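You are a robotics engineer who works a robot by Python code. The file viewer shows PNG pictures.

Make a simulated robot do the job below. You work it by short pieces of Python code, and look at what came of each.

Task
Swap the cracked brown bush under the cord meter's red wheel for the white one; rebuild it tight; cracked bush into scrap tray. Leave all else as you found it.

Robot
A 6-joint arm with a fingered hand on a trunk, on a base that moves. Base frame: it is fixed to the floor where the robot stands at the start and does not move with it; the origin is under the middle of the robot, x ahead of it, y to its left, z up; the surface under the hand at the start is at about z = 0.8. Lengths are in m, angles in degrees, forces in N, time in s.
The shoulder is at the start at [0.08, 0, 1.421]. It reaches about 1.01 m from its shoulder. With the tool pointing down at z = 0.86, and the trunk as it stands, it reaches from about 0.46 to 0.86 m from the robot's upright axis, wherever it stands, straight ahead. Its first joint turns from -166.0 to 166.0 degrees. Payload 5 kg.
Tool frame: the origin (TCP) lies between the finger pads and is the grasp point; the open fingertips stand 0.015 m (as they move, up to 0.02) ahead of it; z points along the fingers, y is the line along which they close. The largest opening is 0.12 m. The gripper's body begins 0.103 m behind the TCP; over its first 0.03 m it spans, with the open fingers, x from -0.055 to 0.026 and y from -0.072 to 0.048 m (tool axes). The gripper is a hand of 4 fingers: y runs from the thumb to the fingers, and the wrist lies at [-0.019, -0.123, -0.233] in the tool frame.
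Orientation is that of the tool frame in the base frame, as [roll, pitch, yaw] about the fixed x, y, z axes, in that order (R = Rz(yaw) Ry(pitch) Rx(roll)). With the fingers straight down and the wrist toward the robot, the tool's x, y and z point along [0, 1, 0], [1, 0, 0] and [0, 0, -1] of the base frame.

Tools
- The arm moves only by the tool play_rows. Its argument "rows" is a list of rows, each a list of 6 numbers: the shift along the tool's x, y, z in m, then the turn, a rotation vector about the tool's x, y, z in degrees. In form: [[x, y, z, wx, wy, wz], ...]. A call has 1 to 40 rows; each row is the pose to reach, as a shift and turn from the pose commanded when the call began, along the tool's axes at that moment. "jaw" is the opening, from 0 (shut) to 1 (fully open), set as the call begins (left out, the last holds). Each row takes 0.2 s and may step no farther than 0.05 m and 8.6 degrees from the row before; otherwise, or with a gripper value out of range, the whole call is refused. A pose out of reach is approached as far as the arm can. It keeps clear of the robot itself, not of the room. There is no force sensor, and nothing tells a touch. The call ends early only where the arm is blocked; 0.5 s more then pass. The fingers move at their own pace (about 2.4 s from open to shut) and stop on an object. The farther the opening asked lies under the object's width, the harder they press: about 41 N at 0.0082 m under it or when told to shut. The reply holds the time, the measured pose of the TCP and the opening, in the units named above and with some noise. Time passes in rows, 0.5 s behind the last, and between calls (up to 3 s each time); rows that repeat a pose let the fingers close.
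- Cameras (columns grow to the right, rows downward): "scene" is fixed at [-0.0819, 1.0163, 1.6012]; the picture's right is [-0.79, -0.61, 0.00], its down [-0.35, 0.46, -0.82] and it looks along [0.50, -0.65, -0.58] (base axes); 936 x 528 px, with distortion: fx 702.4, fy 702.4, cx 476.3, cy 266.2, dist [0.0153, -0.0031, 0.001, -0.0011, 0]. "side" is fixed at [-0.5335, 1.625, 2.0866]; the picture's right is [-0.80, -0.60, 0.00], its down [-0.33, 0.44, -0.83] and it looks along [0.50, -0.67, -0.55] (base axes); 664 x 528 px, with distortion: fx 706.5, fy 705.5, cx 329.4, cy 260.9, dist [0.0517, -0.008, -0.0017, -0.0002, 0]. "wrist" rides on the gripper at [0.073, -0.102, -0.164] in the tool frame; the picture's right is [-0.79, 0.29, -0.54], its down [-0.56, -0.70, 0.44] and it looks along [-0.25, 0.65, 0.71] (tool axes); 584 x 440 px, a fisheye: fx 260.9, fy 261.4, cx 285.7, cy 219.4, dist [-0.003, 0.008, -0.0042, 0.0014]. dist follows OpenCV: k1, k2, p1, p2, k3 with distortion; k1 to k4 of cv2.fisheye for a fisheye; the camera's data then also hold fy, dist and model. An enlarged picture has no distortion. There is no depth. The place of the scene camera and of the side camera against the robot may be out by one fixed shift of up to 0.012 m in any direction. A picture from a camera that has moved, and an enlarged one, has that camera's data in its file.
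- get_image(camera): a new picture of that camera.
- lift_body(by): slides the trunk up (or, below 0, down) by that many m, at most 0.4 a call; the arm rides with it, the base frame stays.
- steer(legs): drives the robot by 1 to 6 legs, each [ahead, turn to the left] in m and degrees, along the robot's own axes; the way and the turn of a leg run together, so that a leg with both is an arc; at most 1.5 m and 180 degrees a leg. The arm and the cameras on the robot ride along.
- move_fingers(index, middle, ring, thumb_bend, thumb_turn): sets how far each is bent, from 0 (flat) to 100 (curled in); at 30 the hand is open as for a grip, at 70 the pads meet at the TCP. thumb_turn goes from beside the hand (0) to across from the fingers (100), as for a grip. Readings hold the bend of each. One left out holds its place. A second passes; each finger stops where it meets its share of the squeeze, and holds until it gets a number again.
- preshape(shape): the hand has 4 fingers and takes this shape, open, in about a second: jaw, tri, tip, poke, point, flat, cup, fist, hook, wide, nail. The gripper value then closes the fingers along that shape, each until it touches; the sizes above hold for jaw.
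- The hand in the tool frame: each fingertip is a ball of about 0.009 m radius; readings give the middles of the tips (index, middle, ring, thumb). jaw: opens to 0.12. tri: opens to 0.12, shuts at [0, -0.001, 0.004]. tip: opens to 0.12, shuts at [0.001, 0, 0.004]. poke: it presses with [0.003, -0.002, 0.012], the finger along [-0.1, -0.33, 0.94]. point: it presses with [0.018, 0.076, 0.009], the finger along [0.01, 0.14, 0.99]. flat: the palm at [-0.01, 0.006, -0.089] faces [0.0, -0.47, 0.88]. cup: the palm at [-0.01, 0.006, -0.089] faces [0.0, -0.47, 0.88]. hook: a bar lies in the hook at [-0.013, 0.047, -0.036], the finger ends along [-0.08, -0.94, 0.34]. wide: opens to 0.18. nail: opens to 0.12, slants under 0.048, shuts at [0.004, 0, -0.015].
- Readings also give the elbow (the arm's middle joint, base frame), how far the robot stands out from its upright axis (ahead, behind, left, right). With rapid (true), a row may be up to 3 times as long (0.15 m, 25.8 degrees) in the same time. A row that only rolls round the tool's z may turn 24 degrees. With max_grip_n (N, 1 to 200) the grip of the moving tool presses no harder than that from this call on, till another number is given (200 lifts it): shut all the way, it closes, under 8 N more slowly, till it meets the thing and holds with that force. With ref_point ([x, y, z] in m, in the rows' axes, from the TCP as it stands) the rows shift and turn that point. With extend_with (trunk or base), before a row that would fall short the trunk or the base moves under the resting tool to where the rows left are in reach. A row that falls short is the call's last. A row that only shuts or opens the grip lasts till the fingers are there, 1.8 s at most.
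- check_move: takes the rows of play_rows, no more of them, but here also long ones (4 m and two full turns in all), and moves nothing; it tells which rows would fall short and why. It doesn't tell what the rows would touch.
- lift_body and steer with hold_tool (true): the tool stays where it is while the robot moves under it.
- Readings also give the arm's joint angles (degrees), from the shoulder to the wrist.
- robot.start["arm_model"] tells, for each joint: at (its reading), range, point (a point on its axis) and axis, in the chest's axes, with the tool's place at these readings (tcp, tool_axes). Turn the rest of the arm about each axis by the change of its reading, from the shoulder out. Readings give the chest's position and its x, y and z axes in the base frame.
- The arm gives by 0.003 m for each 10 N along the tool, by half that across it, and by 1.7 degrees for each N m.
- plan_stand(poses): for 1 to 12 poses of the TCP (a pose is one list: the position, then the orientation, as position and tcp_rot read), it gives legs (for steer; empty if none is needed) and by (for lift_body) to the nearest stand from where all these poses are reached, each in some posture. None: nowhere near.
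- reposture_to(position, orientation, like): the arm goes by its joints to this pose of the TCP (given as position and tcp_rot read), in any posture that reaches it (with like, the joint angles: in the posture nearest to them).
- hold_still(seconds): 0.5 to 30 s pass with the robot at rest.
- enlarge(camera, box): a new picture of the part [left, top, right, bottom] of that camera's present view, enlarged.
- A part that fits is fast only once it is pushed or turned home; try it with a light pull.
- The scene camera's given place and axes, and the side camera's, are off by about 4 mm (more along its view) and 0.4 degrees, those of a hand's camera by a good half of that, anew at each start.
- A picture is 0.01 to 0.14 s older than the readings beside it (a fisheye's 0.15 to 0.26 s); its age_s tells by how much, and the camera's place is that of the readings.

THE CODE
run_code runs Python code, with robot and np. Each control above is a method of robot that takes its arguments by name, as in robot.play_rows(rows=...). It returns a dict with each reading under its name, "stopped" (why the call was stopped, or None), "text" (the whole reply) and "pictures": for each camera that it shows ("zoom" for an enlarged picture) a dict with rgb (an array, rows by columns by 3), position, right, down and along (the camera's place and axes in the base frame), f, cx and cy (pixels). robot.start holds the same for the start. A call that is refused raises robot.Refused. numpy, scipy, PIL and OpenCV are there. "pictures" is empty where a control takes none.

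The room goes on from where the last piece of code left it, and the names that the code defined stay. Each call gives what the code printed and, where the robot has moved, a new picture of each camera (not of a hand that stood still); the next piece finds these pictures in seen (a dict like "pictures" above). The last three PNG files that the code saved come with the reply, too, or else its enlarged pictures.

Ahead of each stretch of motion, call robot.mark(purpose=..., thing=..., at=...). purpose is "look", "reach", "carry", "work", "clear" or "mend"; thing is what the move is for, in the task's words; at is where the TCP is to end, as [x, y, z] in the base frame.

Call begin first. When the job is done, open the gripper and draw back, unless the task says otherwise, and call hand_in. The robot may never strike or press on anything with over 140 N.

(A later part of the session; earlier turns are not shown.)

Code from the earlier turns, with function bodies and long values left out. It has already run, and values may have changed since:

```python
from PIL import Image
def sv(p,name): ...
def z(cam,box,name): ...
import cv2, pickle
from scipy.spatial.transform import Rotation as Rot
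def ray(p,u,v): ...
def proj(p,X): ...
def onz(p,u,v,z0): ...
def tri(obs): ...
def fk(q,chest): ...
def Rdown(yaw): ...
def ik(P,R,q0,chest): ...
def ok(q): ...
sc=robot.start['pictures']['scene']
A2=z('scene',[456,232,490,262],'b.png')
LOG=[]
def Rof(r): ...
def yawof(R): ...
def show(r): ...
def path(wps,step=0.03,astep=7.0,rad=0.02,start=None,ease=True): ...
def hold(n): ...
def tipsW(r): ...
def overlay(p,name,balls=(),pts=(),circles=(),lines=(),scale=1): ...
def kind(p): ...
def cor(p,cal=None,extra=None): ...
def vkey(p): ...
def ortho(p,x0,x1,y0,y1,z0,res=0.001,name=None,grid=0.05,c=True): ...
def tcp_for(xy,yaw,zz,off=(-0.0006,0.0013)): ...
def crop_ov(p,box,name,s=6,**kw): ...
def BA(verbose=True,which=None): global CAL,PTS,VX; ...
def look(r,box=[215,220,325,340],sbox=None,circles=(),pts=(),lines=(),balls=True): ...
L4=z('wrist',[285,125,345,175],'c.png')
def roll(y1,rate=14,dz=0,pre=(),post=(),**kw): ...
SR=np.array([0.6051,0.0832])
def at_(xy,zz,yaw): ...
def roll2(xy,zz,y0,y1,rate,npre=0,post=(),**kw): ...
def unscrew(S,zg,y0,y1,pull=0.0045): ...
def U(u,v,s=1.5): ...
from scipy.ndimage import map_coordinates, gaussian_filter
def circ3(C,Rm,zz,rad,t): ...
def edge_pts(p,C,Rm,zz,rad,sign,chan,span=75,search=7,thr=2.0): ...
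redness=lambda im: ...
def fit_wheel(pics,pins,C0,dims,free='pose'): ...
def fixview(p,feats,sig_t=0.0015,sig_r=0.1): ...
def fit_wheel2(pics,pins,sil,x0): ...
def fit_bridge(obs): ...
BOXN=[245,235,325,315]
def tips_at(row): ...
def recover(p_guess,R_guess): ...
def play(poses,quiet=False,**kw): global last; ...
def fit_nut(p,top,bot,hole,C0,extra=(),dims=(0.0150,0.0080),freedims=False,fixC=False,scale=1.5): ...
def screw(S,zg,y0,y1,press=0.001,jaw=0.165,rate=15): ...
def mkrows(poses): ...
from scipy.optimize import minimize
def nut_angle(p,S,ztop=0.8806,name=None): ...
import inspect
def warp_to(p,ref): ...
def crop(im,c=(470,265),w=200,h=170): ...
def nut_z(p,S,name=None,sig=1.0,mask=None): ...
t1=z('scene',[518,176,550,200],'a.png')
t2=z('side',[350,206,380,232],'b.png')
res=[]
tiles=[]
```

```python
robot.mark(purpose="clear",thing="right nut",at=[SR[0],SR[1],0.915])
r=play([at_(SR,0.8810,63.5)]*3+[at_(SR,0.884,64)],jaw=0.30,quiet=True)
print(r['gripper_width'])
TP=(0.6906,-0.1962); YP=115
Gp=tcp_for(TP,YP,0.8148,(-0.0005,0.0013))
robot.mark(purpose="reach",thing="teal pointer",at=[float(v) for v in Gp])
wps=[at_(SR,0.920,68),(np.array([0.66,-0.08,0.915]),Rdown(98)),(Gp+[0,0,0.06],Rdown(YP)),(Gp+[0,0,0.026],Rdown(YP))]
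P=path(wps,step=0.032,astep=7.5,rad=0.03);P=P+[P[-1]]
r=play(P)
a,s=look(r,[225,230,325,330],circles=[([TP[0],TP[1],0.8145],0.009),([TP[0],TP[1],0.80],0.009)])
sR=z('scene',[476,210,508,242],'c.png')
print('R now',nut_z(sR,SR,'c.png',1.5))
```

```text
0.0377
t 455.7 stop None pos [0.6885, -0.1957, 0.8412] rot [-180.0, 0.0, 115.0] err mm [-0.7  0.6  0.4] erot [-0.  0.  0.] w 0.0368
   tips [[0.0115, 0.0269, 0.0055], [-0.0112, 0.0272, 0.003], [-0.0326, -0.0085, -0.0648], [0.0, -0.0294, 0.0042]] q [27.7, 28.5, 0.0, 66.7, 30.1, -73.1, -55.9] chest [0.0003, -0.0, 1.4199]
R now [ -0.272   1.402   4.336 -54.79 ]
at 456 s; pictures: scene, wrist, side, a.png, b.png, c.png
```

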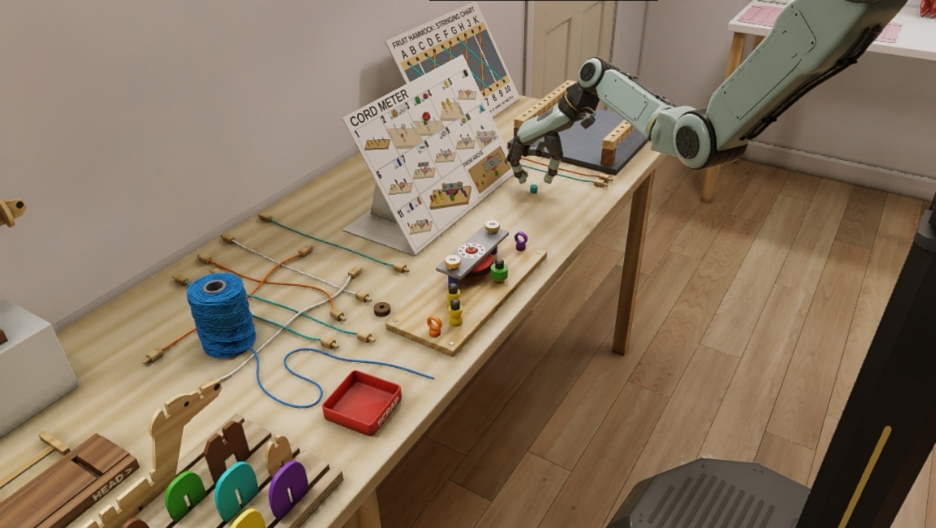

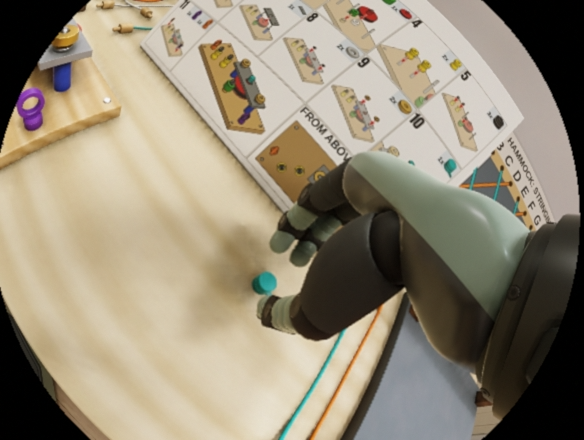

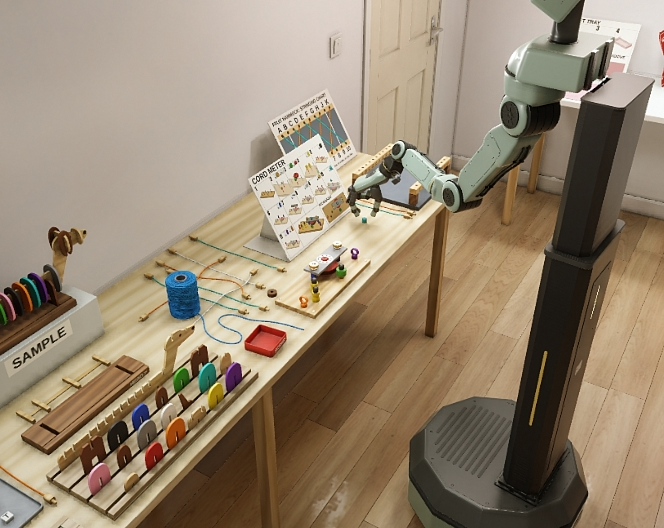

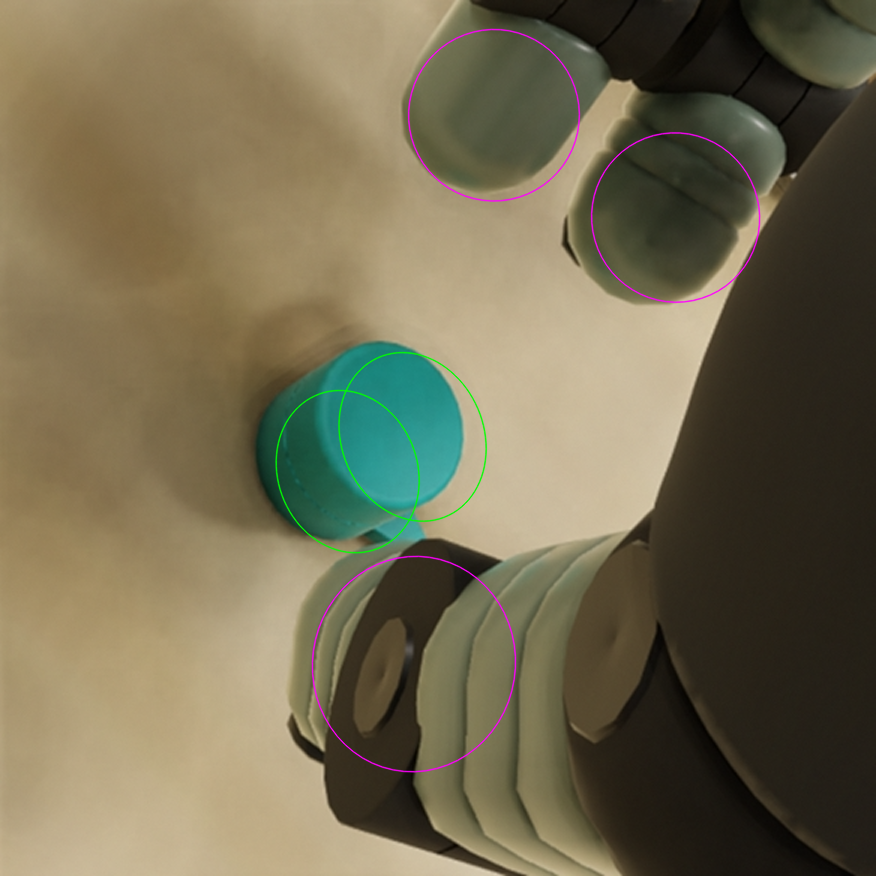

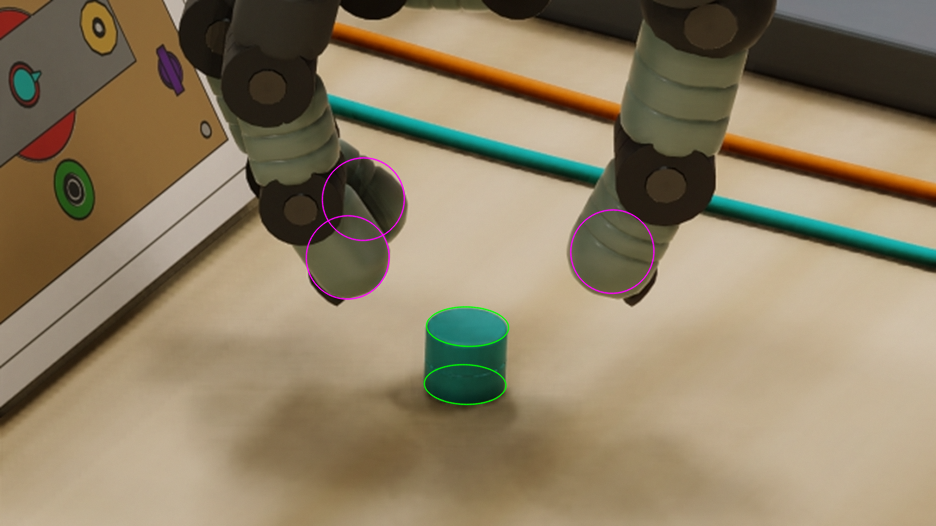

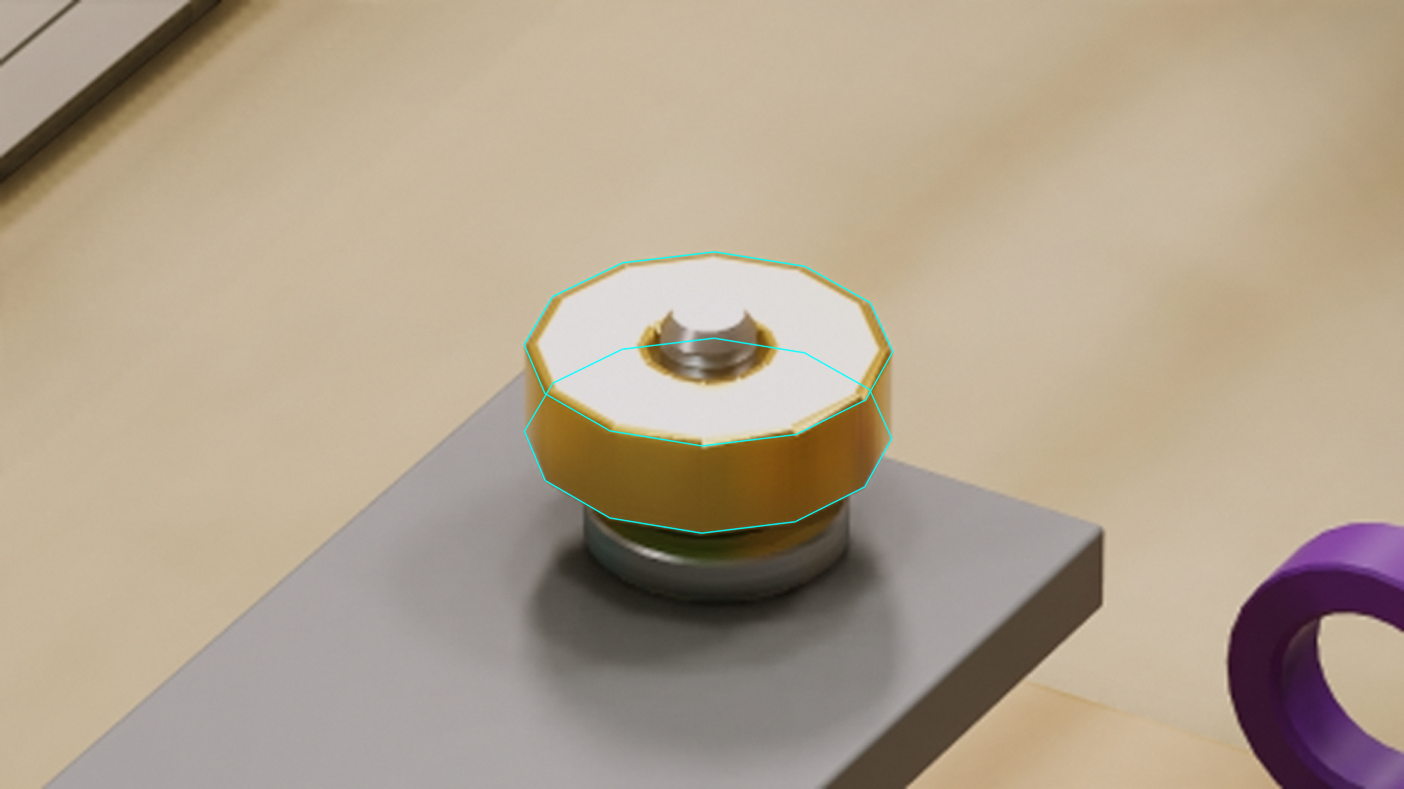

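```python
def teal_mask(p):
    im=p['rgb'].astype(float); return (im[...,1]-im[...,0]>25)&(im[...,2]-im[...,0]>10)
def top_fit(p,z0,C0,rad=0.009,zb=None,name=None):
    q=cor(p);im=p['rgb'].astype(float);ch=gaussian_filter((im[...,1]-im[...,0])/(im.mean(2)+20),1.0);G=np.gradient(ch)
    t=np.linspace(0,2*np.pi,120,endpoint=False)[:,None];E=np.cos(t)*[1,0,0]+np.sin(t)*[0,1,0]
    def sil(x):
        P=np.r_[proj(q,np.array([x[0],x[1],z0-0.0006])+rad*E),proj(q,np.array([x[0],x[1],zb+0.0004])+rad*E)]
        H=cv2.convexHull(P.astype(np.float32))[:,0].astype(float);H=np.r_[H,H[:1]]
        s_=np.r_[0,np.cumsum(np.linalg.norm(np.diff(H,axis=0),axis=1))];ss=np.linspace(0,s_[-1],200,endpoint=False)
        return np.c_[np.interp(ss,s_,H[:,0]),np.interp(ss,s_,H[:,1])]
    def score(y):
        P=sil(np.array(C0)+np.array(y)/1000);e=np.roll(P,-1,0)-np.roll(P,1,0);n=np.c_[-e[:,1],e[:,0]];n/=np.linalg.norm(n,axis=1)[:,None]
        g=map_coordinates(G[1],P.T[::-1],order=1)*n[:,0]+map_coordinates(G[0],P.T[::-1],order=1)*n[:,1]
        return -np.sqrt(np.abs(g)).mean()
    c=min((score([a_,b_]),a_,b_) for a_ in np.arange(-5,5.1,0.4) for b_ in np.arange(-5,5.1,0.4))
    b=minimize(score,c[1:],method='Nelder-Mead',options=dict(xatol=0.01,fatol=1e-6,initial_simplex=np.array(c[1:])+np.r_[np.zeros((1,2)),np.eye(2)*0.2]))
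    x=np.array(C0)+b.x/1000
    if name: overlay(q,name,circles=[([x[0],x[1],z0],rad),([x[0],x[1],zb],rad)],scale=1.5)
    return x
for k in range(3):
    a=z('wrist',[228,246,302,320],'a.png'); x=top_fit(a,0.8145,TP,zb=0.80,name='a.png'); print(np.round(x,4),np.round(a['position'],4))
w=z('wrist',[10,20,150,160],'b.png'); overlay(cor(w),'b.png',pts=list(PTS.values()),scale=1.5)
print('scene',top_fit(z('scene',[518,176,550,200],'c.png'),0.8145,TP,zb=0.80,name='c.png'))
print('L4',top_fit(L4,0.8145,TP,zb=0.80))
```

```text
[ 0.6893 -0.1937] [ 0.5639 -0.1712  1.0033]
[ 0.6893 -0.1937] [ 0.5639 -0.1712  1.0033]
[ 0.6893 -0.1937] [ 0.5639 -0.1712  1.0033]
scene [ 0.6907 -0.1961]
L4 [ 0.6911 -0.1947]
at 456 s; pictures: a.png, b.png, c.png
```

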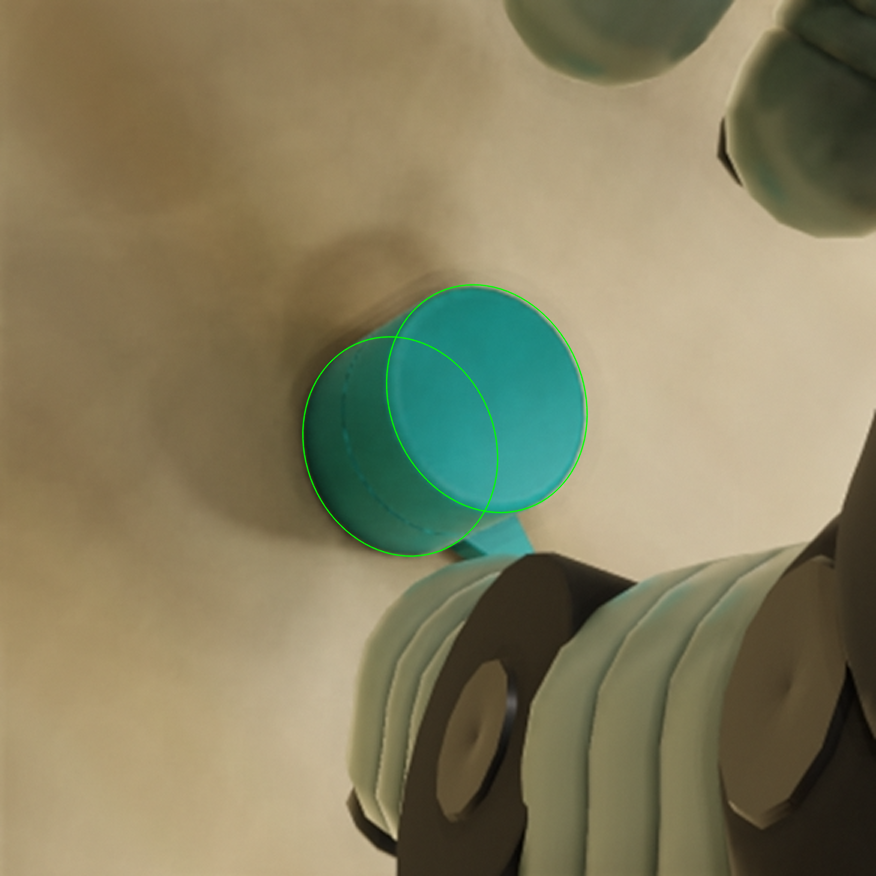

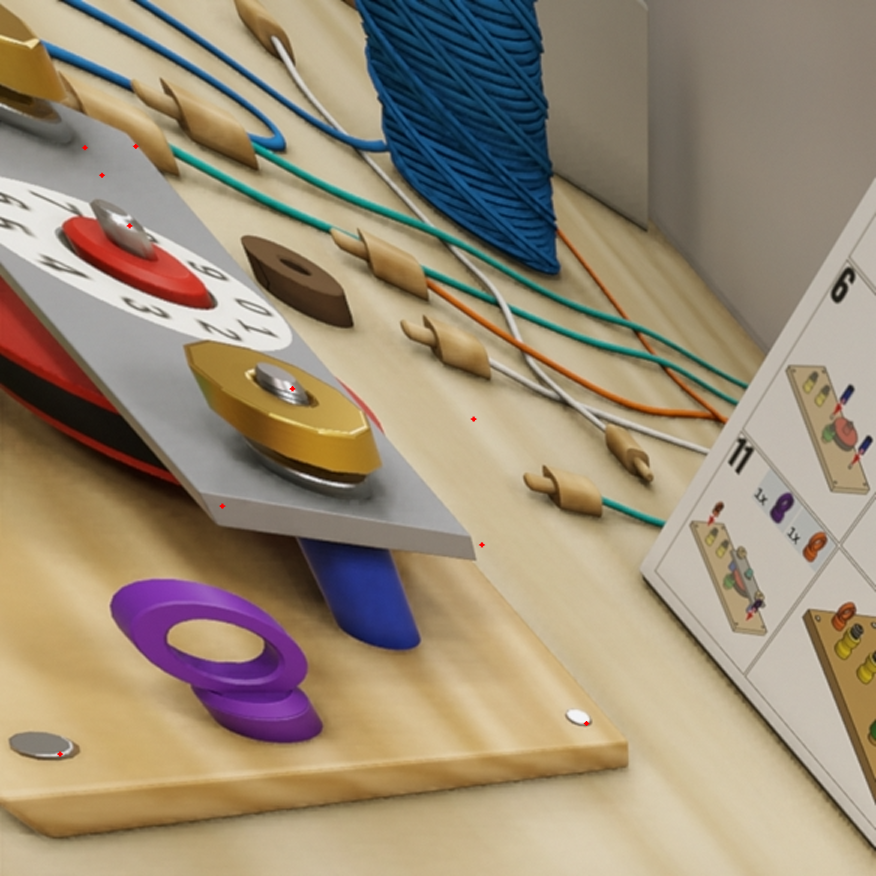

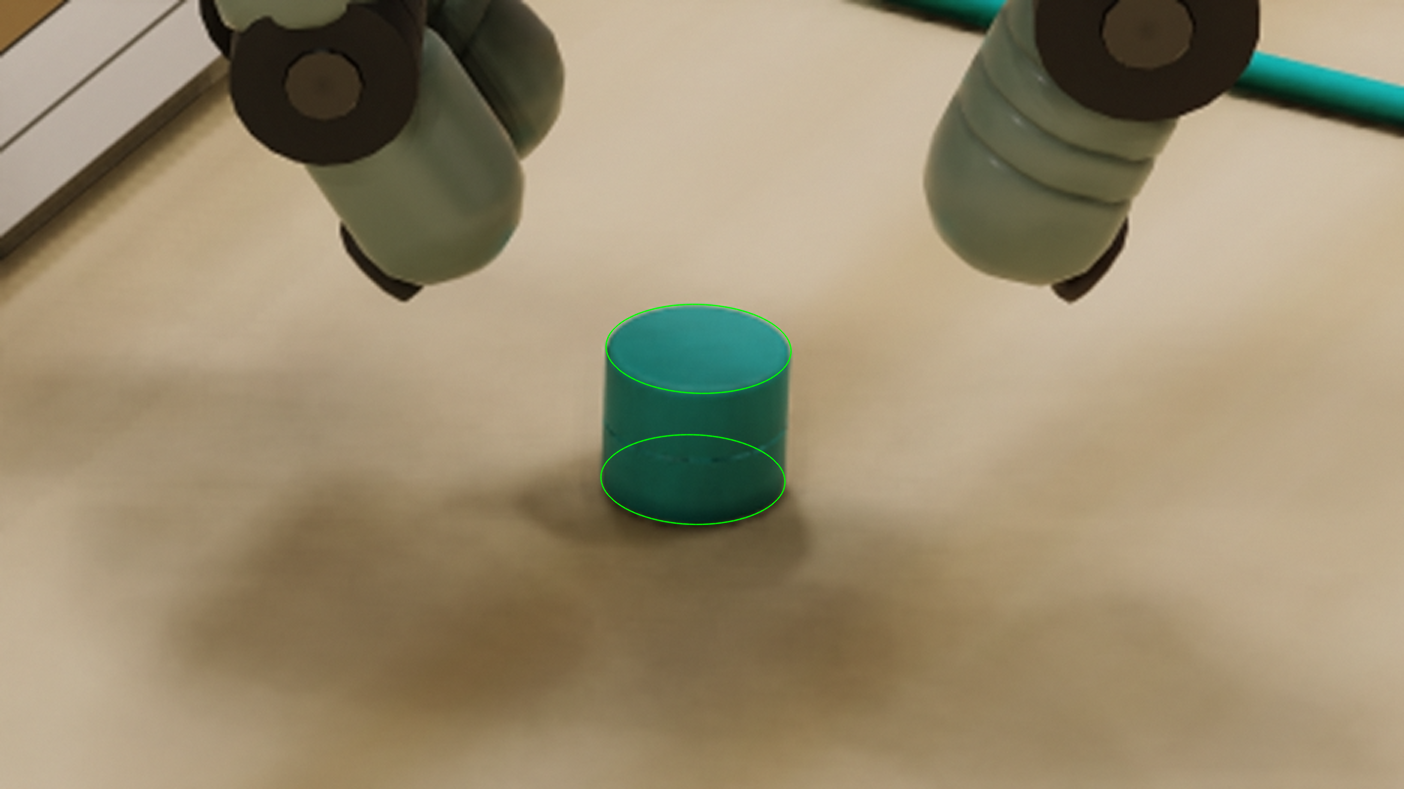

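```python
q=cor(a)
for zz in (0.805,0.807,0.809):
    Pn=[onz(q,*U(u,v),zz)[:2]-x for u,v in ((469,539),(517,517),(535,553),(490,553))]
    print(zz,[(round(np.hypot(*p_)*1000,1),round(np.degrees(np.arctan2(p_[1],p_[0])))) for p_ in Pn], np.degrees(np.arctan2(*(Pn[2]-Pn[1])[::-1])),np.degrees(np.arctan2(*(Pn[3]-Pn[0])[::-1])))
c=z('wrist',[385,130,470,215],'b.png')
c=z('wrist',[280,110,360,190],'c.png')
```

```text
0.805 [(np.float64(9.2), -110), (np.float64(10.2), -81), (np.float64(13.2), -85), (np.float64(10.9), -102)] -101.15152983801033 -67.79193765919395
0.807 [(np.float64(9.4), -117), (np.float64(9.7), -88), (np.float64(12.8), -91), (np.float64(10.9), -109)] -101.15152983801087 -67.79193765919096
0.809 [(np.float64(9.8), -125), (np.float64(9.4), -95), (np.float64(12.5), -97), (np.float64(11.0), -116)] -101.15152983801144 -67.79193765919047
at 456 s; pictures: b.png, c.png
```

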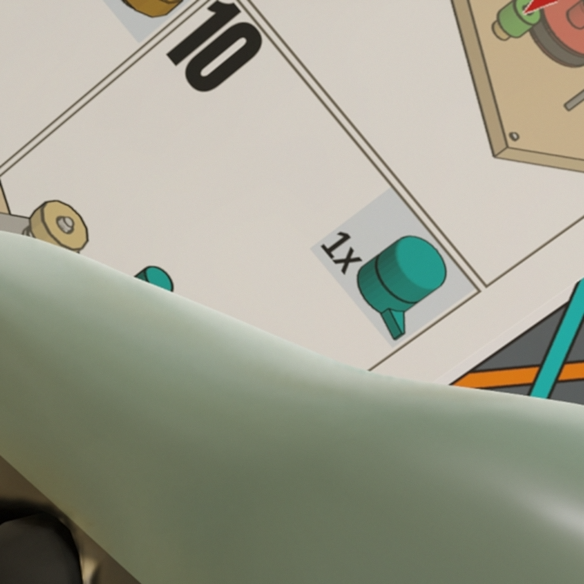

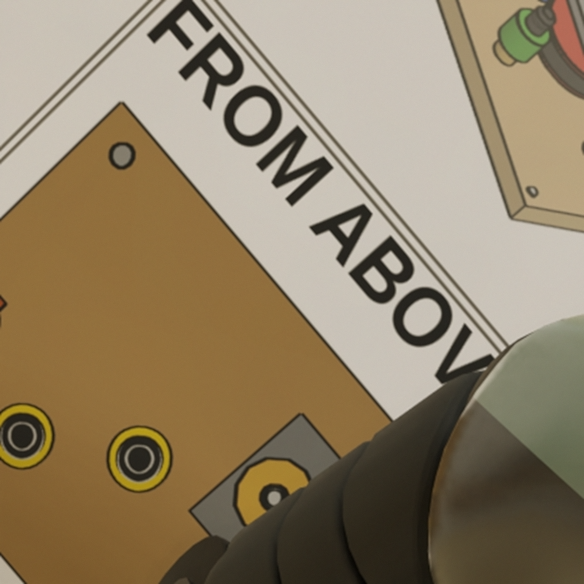

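```python
Gp2=Gp+[-0.0005,0.0014,0]
robot.mark(purpose="reach",thing="teal pointer",at=[float(v) for v in Gp2])
P=path([(Gp2+[0,0,0.012],Rdown(YP)),(Gp2,Rdown(YP))],step=0.008,rad=0.005);P=P+[P[-1]]*2
r=play(P,jaw=0.22)
a,s=look(r,BOXN)
x=top_fit(a,0.8145,TP,zb=0.80,name='a.png')
Rr=Rot.from_euler('xyz',r['tcp_rot'],degrees=True).as_matrix()
print(x,'in tool',Rr.T@(np.r_[x,0.8145]-np.array(r['position'])))
```

```text
t 457.5 stop None pos [0.688, -0.194, 0.8147] rot [-180.0, 0.0, 115.0] err mm [-0.7  0.9 -0.1] erot [-0.  0.  0.] w 0.0266
   tips [[0.0118, 0.0224, 0.0048], [-0.0104, 0.0219, 0.0049], [-0.0326, -0.0085, -0.0648], [-0.0004, -0.0229, 0.0037]] q [27.6, 28.8, 0.0, 62.0, 30.7, -69.2, -58.2] chest [0.0001, -0.0, 1.4199]
[ 0.6907 -0.1959] in tool [-0.0028  0.0016  0.0002]
at 457 s; pictures: scene, wrist, side, b.png, a.png
```

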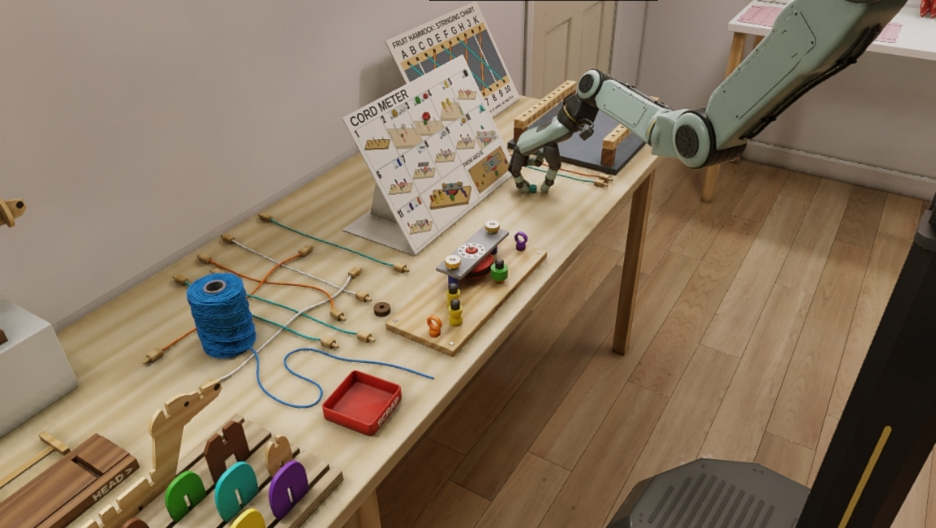

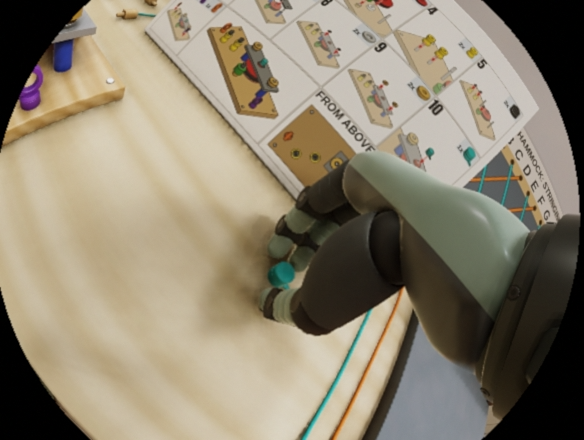

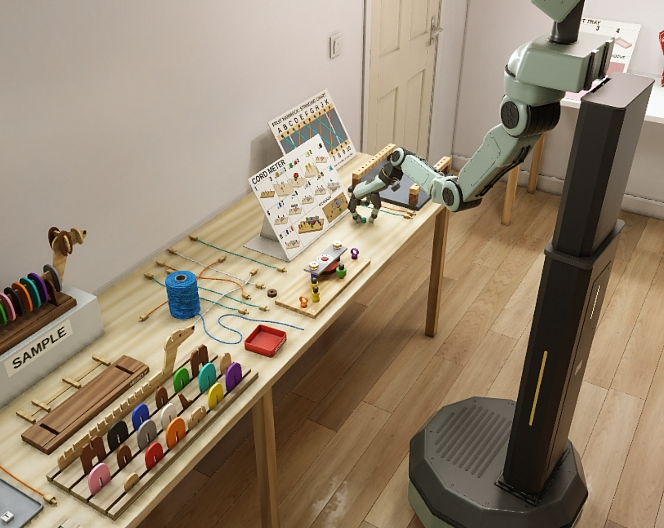

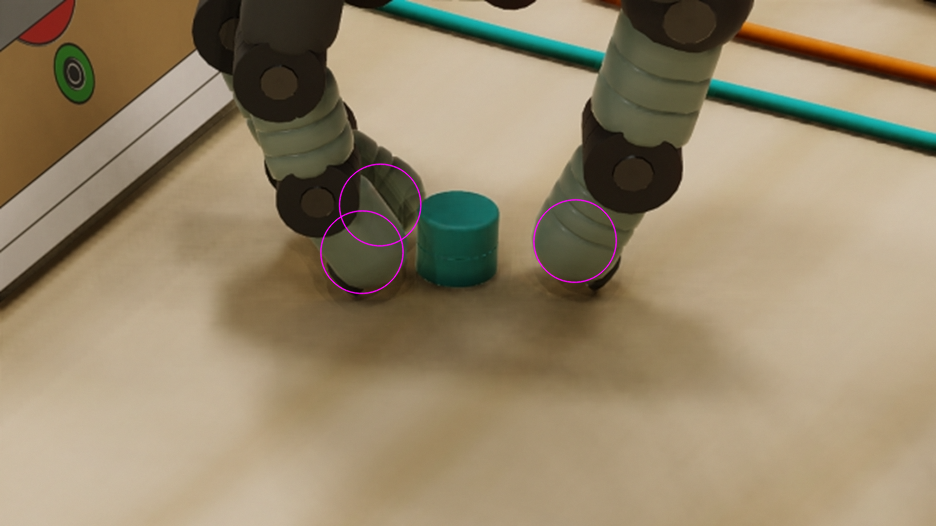

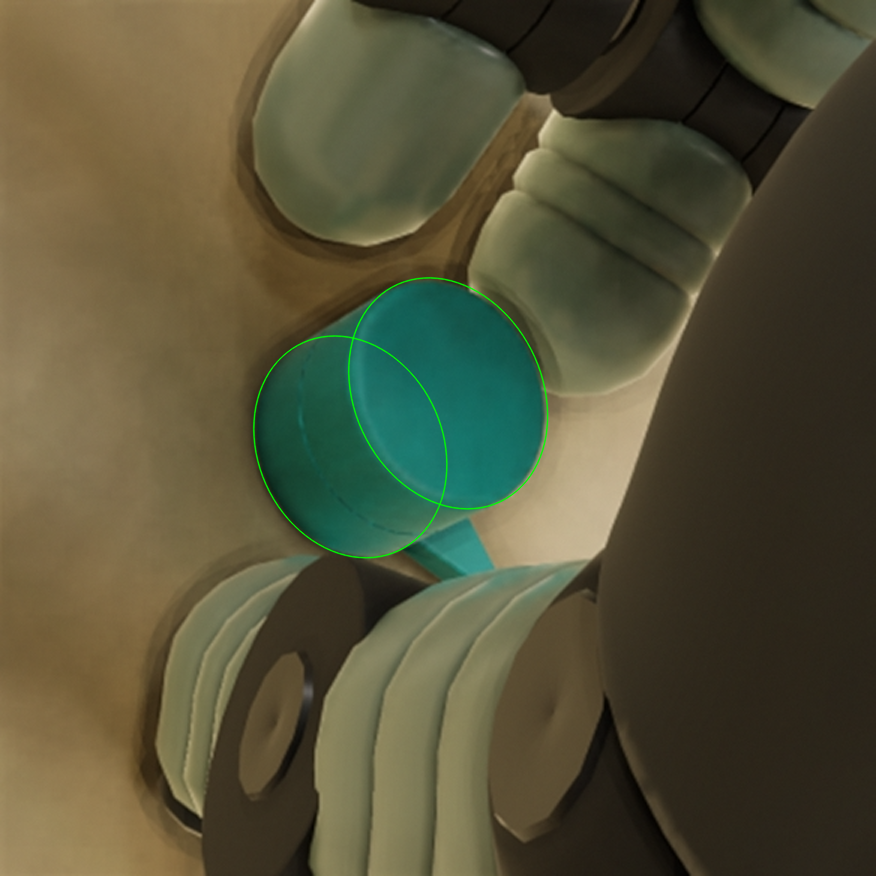

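```python
Gp3=Gp2+Rdown(YP)@np.array([-0.0024,0,0])+[0,0,0.0003]
r=play([(Gp3,Rdown(YP))]*5,jaw=0.05)
a,s=look(r,BOXN)
x=top_fit(a,0.8145,TP,zb=0.80,name='a.png')
Rr=Rot.from_euler('xyz',r['tcp_rot'],degrees=True).as_matrix()
print(x,'in tool',Rr.T@(np.r_[x,0.8145]-np.array(r['position'])))
```

```text
t 459.0 stop None pos [0.6897, -0.1969, 0.816] rot [179.9, 0.0, 115.0] err mm [-0.   0.2  0.9] erot [ 0.  -0.1 -0. ] w 0.0084
   tips [[0.0122, 0.0123, 0.005], [-0.011, 0.0128, 0.0031], [-0.033, -0.0084, -0.0719], [0.0009, -0.0132, 0.0026]] q [27.8, 29.2, 0.0, 61.2, 30.9, -69.0, -58.6] chest [0.0001, -0.0, 1.4199]
[ 0.6908 -0.1961] in tool [0.0002 0.0013 0.0015]
at 459 s; pictures: scene, wrist, side, b.png, a.png
```

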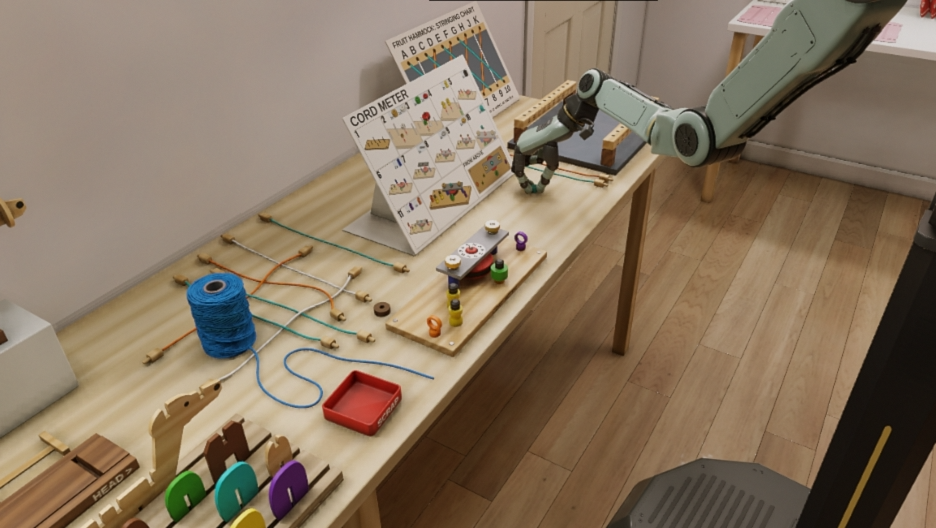

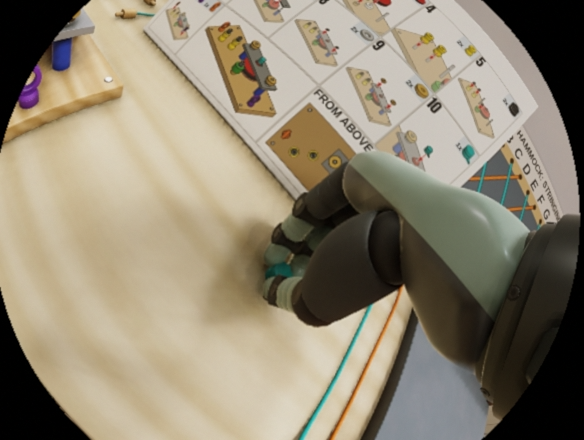

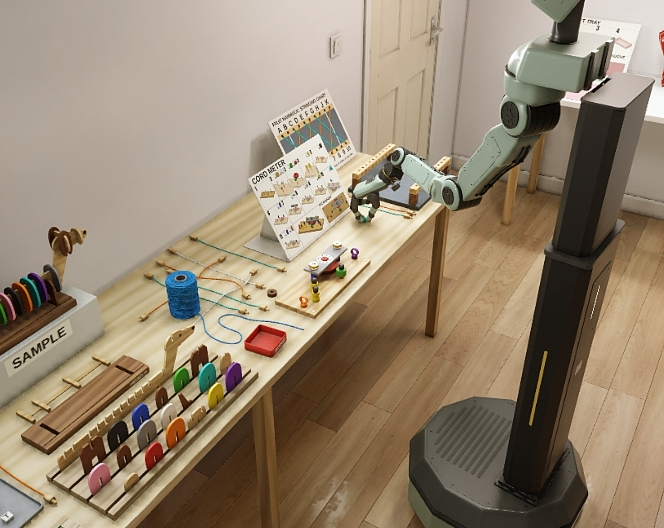

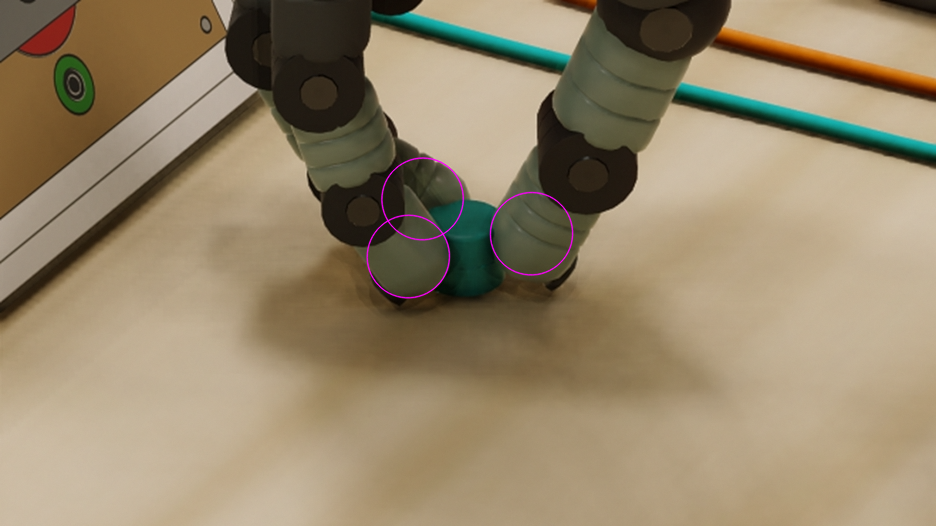

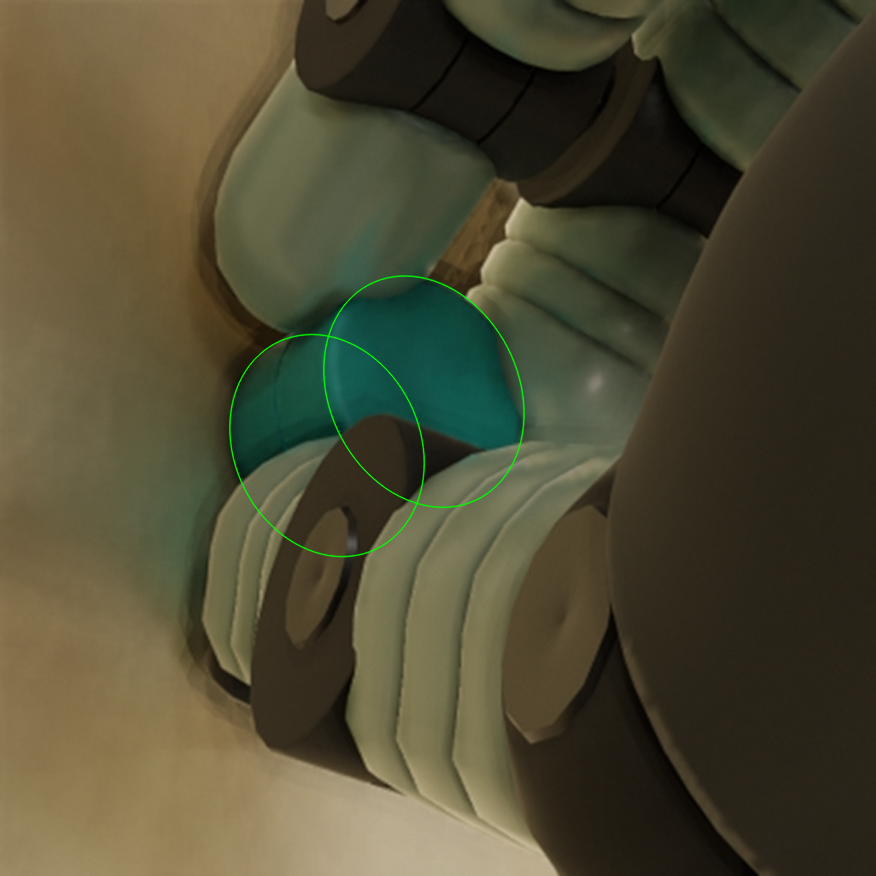

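```python
aP=a; rP=r
h1=z('scene',[456,232,490,262],'a.png'); overlay(cor(h1),'a.png',circles=[([0.5979,0.1598,0.8744],0.0025),([0.5979,0.1598,0.8672],0.004),([0.5979,0.1598,0.8645],0.011)],scale=1.5)
h2=z('side',[314,246,338,270],'b.png'); overlay(cor(h2),'b.png',circles=[([0.5979,0.1598,0.8744],0.0025),([0.5979,0.1598,0.8672],0.004),([0.5979,0.1598,0.8645],0.011)],scale=1.5)
h3=z('wrist',[20,0,100,60],'c.png')
res=[]
for k,v in list(globals().items()):
    if isinstance(v,dict) and 'rgb' in v and 'position' in v and v['position'][0]>0.2:
        X=PTS['hubpin'];d=X-np.array(v['position'])
        if d@np.array(v['along'])<=0: continue
        u=proj(cor(v),X)[0];h,w=v['rgb'].shape[:2]
        if 10<u[0]<w-10 and 10<u[1]<h-10: res.append((round(v['f']/np.linalg.norm(d)/1000,1),k,np.round(u),np.round(v['position'],3)))
for x_ in res: print(x_)
print([ (round(rr['clock']),list(rr['pictures'].keys())) for rr,_,_ in LOG[-14:]])
```

```text
(np.float64(1.0), 'p', array([251., 286.]), array([0.484, 0.221, 1.095]))
(np.float64(0.6), 'pw', array([173., 394.]), array([ 0.473, -0.079,  1.132]))
(np.float64(0.8), 'W0', array([202., 459.]), array([ 0.473, -0.079,  1.132]))
(np.float64(0.7), 'wr', array([ 43., 132.]), array([ 0.473, -0.079,  1.132]))
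(np.float64(4.1), 'H1', array([268., 293.]), array([0.484, 0.221, 1.095]))
(np.float64(4.9), 'H2', array([571., 561.]), array([0.484, 0.221, 1.095]))
(np.float64(1.0), 'WH', array([251., 286.]), array([0.484, 0.221, 1.095]))
(np.float64(5.3), 'G1', array([382., 240.]), array([0.48 , 0.228, 1.045]))
(np.float64(4.2), 'K1', array([105., 532.]), array([0.637, 0.206, 1.071]))
(np.float64(2.4), 'K2', array([438.,  98.]), array([0.637, 0.206, 1.071]))
(np.float64(1.4), 'K3', array([541., 114.]), array([0.637, 0.206, 1.071]))
(np.float64(2.6), 'L2', array([431., 112.]), array([0.638, 0.204, 1.044]))
(np.float64(1.6), 'L3', array([550., 119.]), array([0.638, 0.204, 1.044]))
(np.float64(3.8), 'M3', array([422., 470.]), array([ 0.551, -0.03 ,  1.044]))
(np.float64(1.3), 'B2', array([140., 269.]), array([ 0.559, -0.042,  0.98 ]))
(np.float64(3.9), 'BG0', array([455., 275.]), array([0.49 , 0.205, 1.026]))
(np.float64(3.4), 'BG1', array([390., 318.]), array([0.49 , 0.205, 1.063]))
(np.float64(4.9), 'WG0', array([364., 215.]), array([0.486, 0.223, 1.025]))
(np.float64(3.8), 'WG1', array([218., 301.]), array([0.487, 0.225, 1.093]))
(np.float64(8.2), 'UG0', array([483., 173.]), array([0.477, 0.125, 0.994]))
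(np.float64(8.1), 'UG1', array([483., 168.]), array([0.475, 0.125, 0.994]))
(np.float64(6.6), 'UG2', array([248., 285.]), array([0.475, 0.124, 1.048]))
(np.float64(6.7), 'VG1', array([270., 287.]), array([0.476, 0.126, 1.042]))
(np.float64(4.2), 'WG3', array([279., 266.]), array([0.486, 0.223, 1.062]))
(np.float64(4.3), 'WG3f', array([282., 270.]), array([0.487, 0.223, 1.061]))
(np.float64(3.4), 'BG3', array([405., 314.]), array([0.489, 0.207, 1.06 ]))
(np.float64(3.4), 'BG3f', array([403., 316.]), array([0.49 , 0.207, 1.06 ]))
(np.float64(2.3), 'ND1', array([488., 236.]), array([0.587, 0.098, 1.068]))
(np.float64(0.9), 'w', array([ 86., 150.]), array([ 0.564, -0.171,  1.003]))
(np.float64(1.3), 'h3', array([30., 42.]), array([ 0.565, -0.174,  0.978]))
[(424, []), (429, []), (433, []), (437, []), (440, []), (444, []), (446, []), (449, []), (450, []), (451, []), (452, []), (456, []), (458, []), (459, [])]
at 459 s; pictures: a.png, b.png, c.png
```

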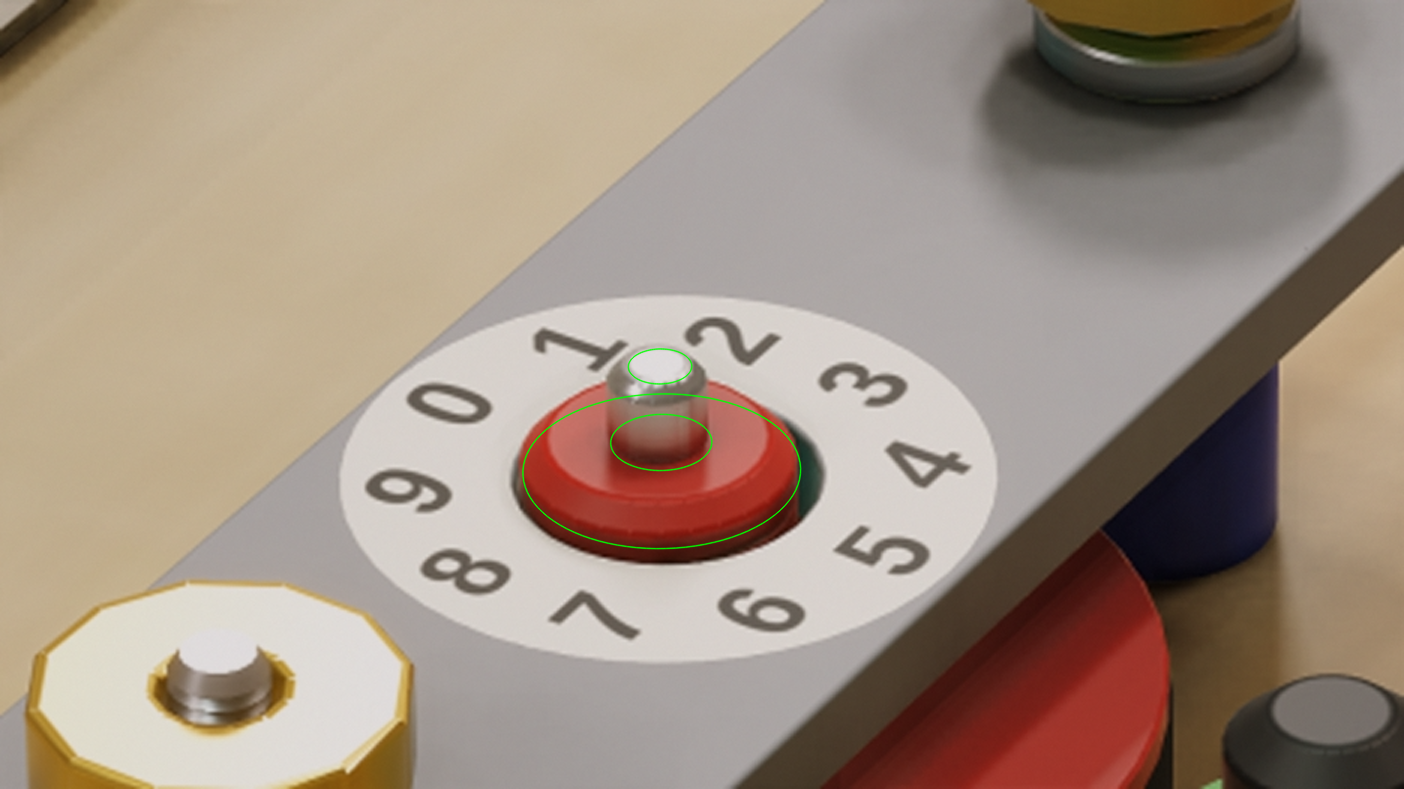

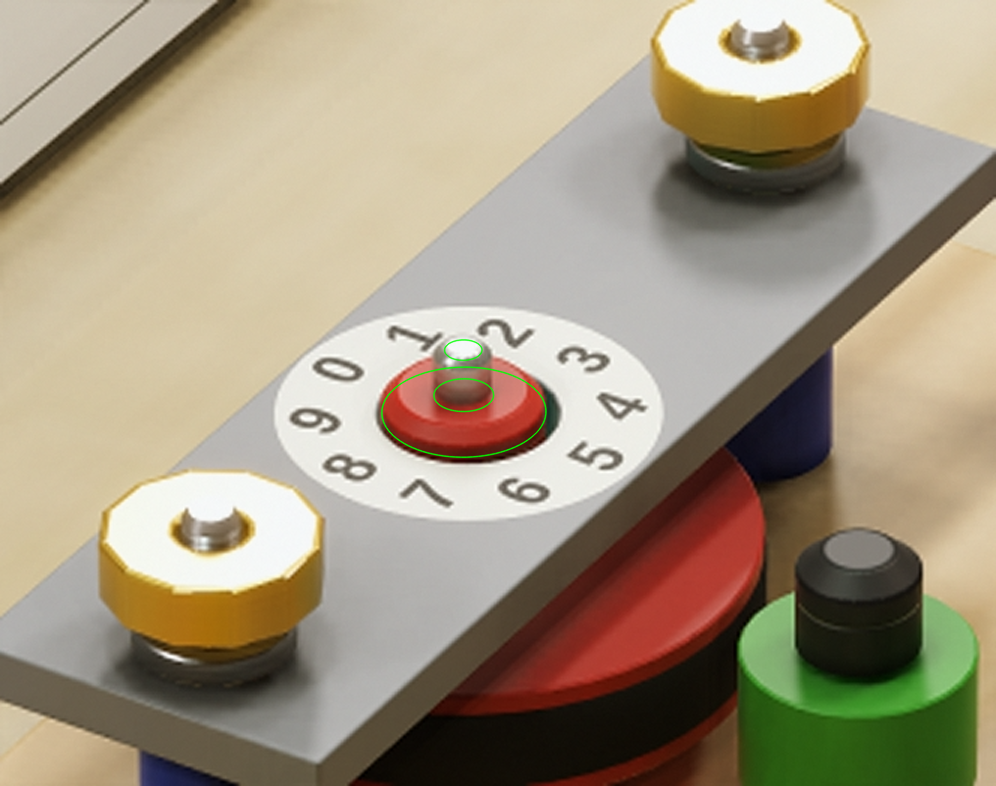

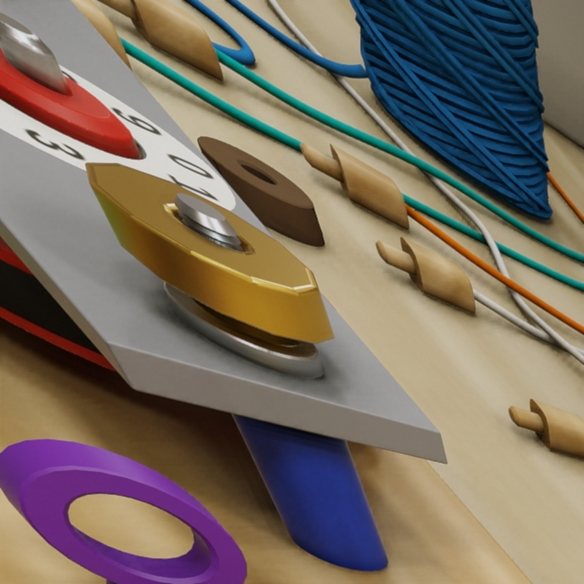

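```python
HP=(0.5980,0.1599); POFF=(0.0001,0.0012)
Hh=tcp_for(HP,YP,0.8935,POFF); RP=Rdown(YP)
robot.mark(purpose="carry",thing="teal pointer",at=[float(Hh[0]),float(Hh[1]),0.8828])
wps=[(Gp3+[0,0,0.045],RP),(np.array([0.655,-0.06,0.918]),RP),(Hh+[0.002,-0.006,0.022],RP),(Hh,RP)]
P=path(wps,step=0.032,astep=7.5,rad=0.025);P=P+[P[-1]]*3
r=play(P)
a,s=look(r,BOXN,sbox=[456,226,490,258],balls=False,circles=[([HP[0],HP[1],0.8744],0.0025),([HP[0],HP[1],0.8785],0.009)])
```

```text
t 463.1 stop None pos [0.597, 0.1591, 0.893] rot [-180.0, 0.0, 115.0] err mm [ 0.  -0.2 -0.5] erot [-0.  0.  0.] w 0.0095
   tips [[0.0116, 0.0123, 0.004], [-0.0122, 0.0123, 0.0043], [-0.0335, -0.0049, -0.078], [-0.0012, -0.0143, 0.0035]] q [-12.3, 8.3, 0.0, 105.8, 7.8, -77.8, -11.9] chest [0.0002, 0.0001, 1.4199]
at 463 s; pictures: scene, wrist, side, a.png, b.png
```

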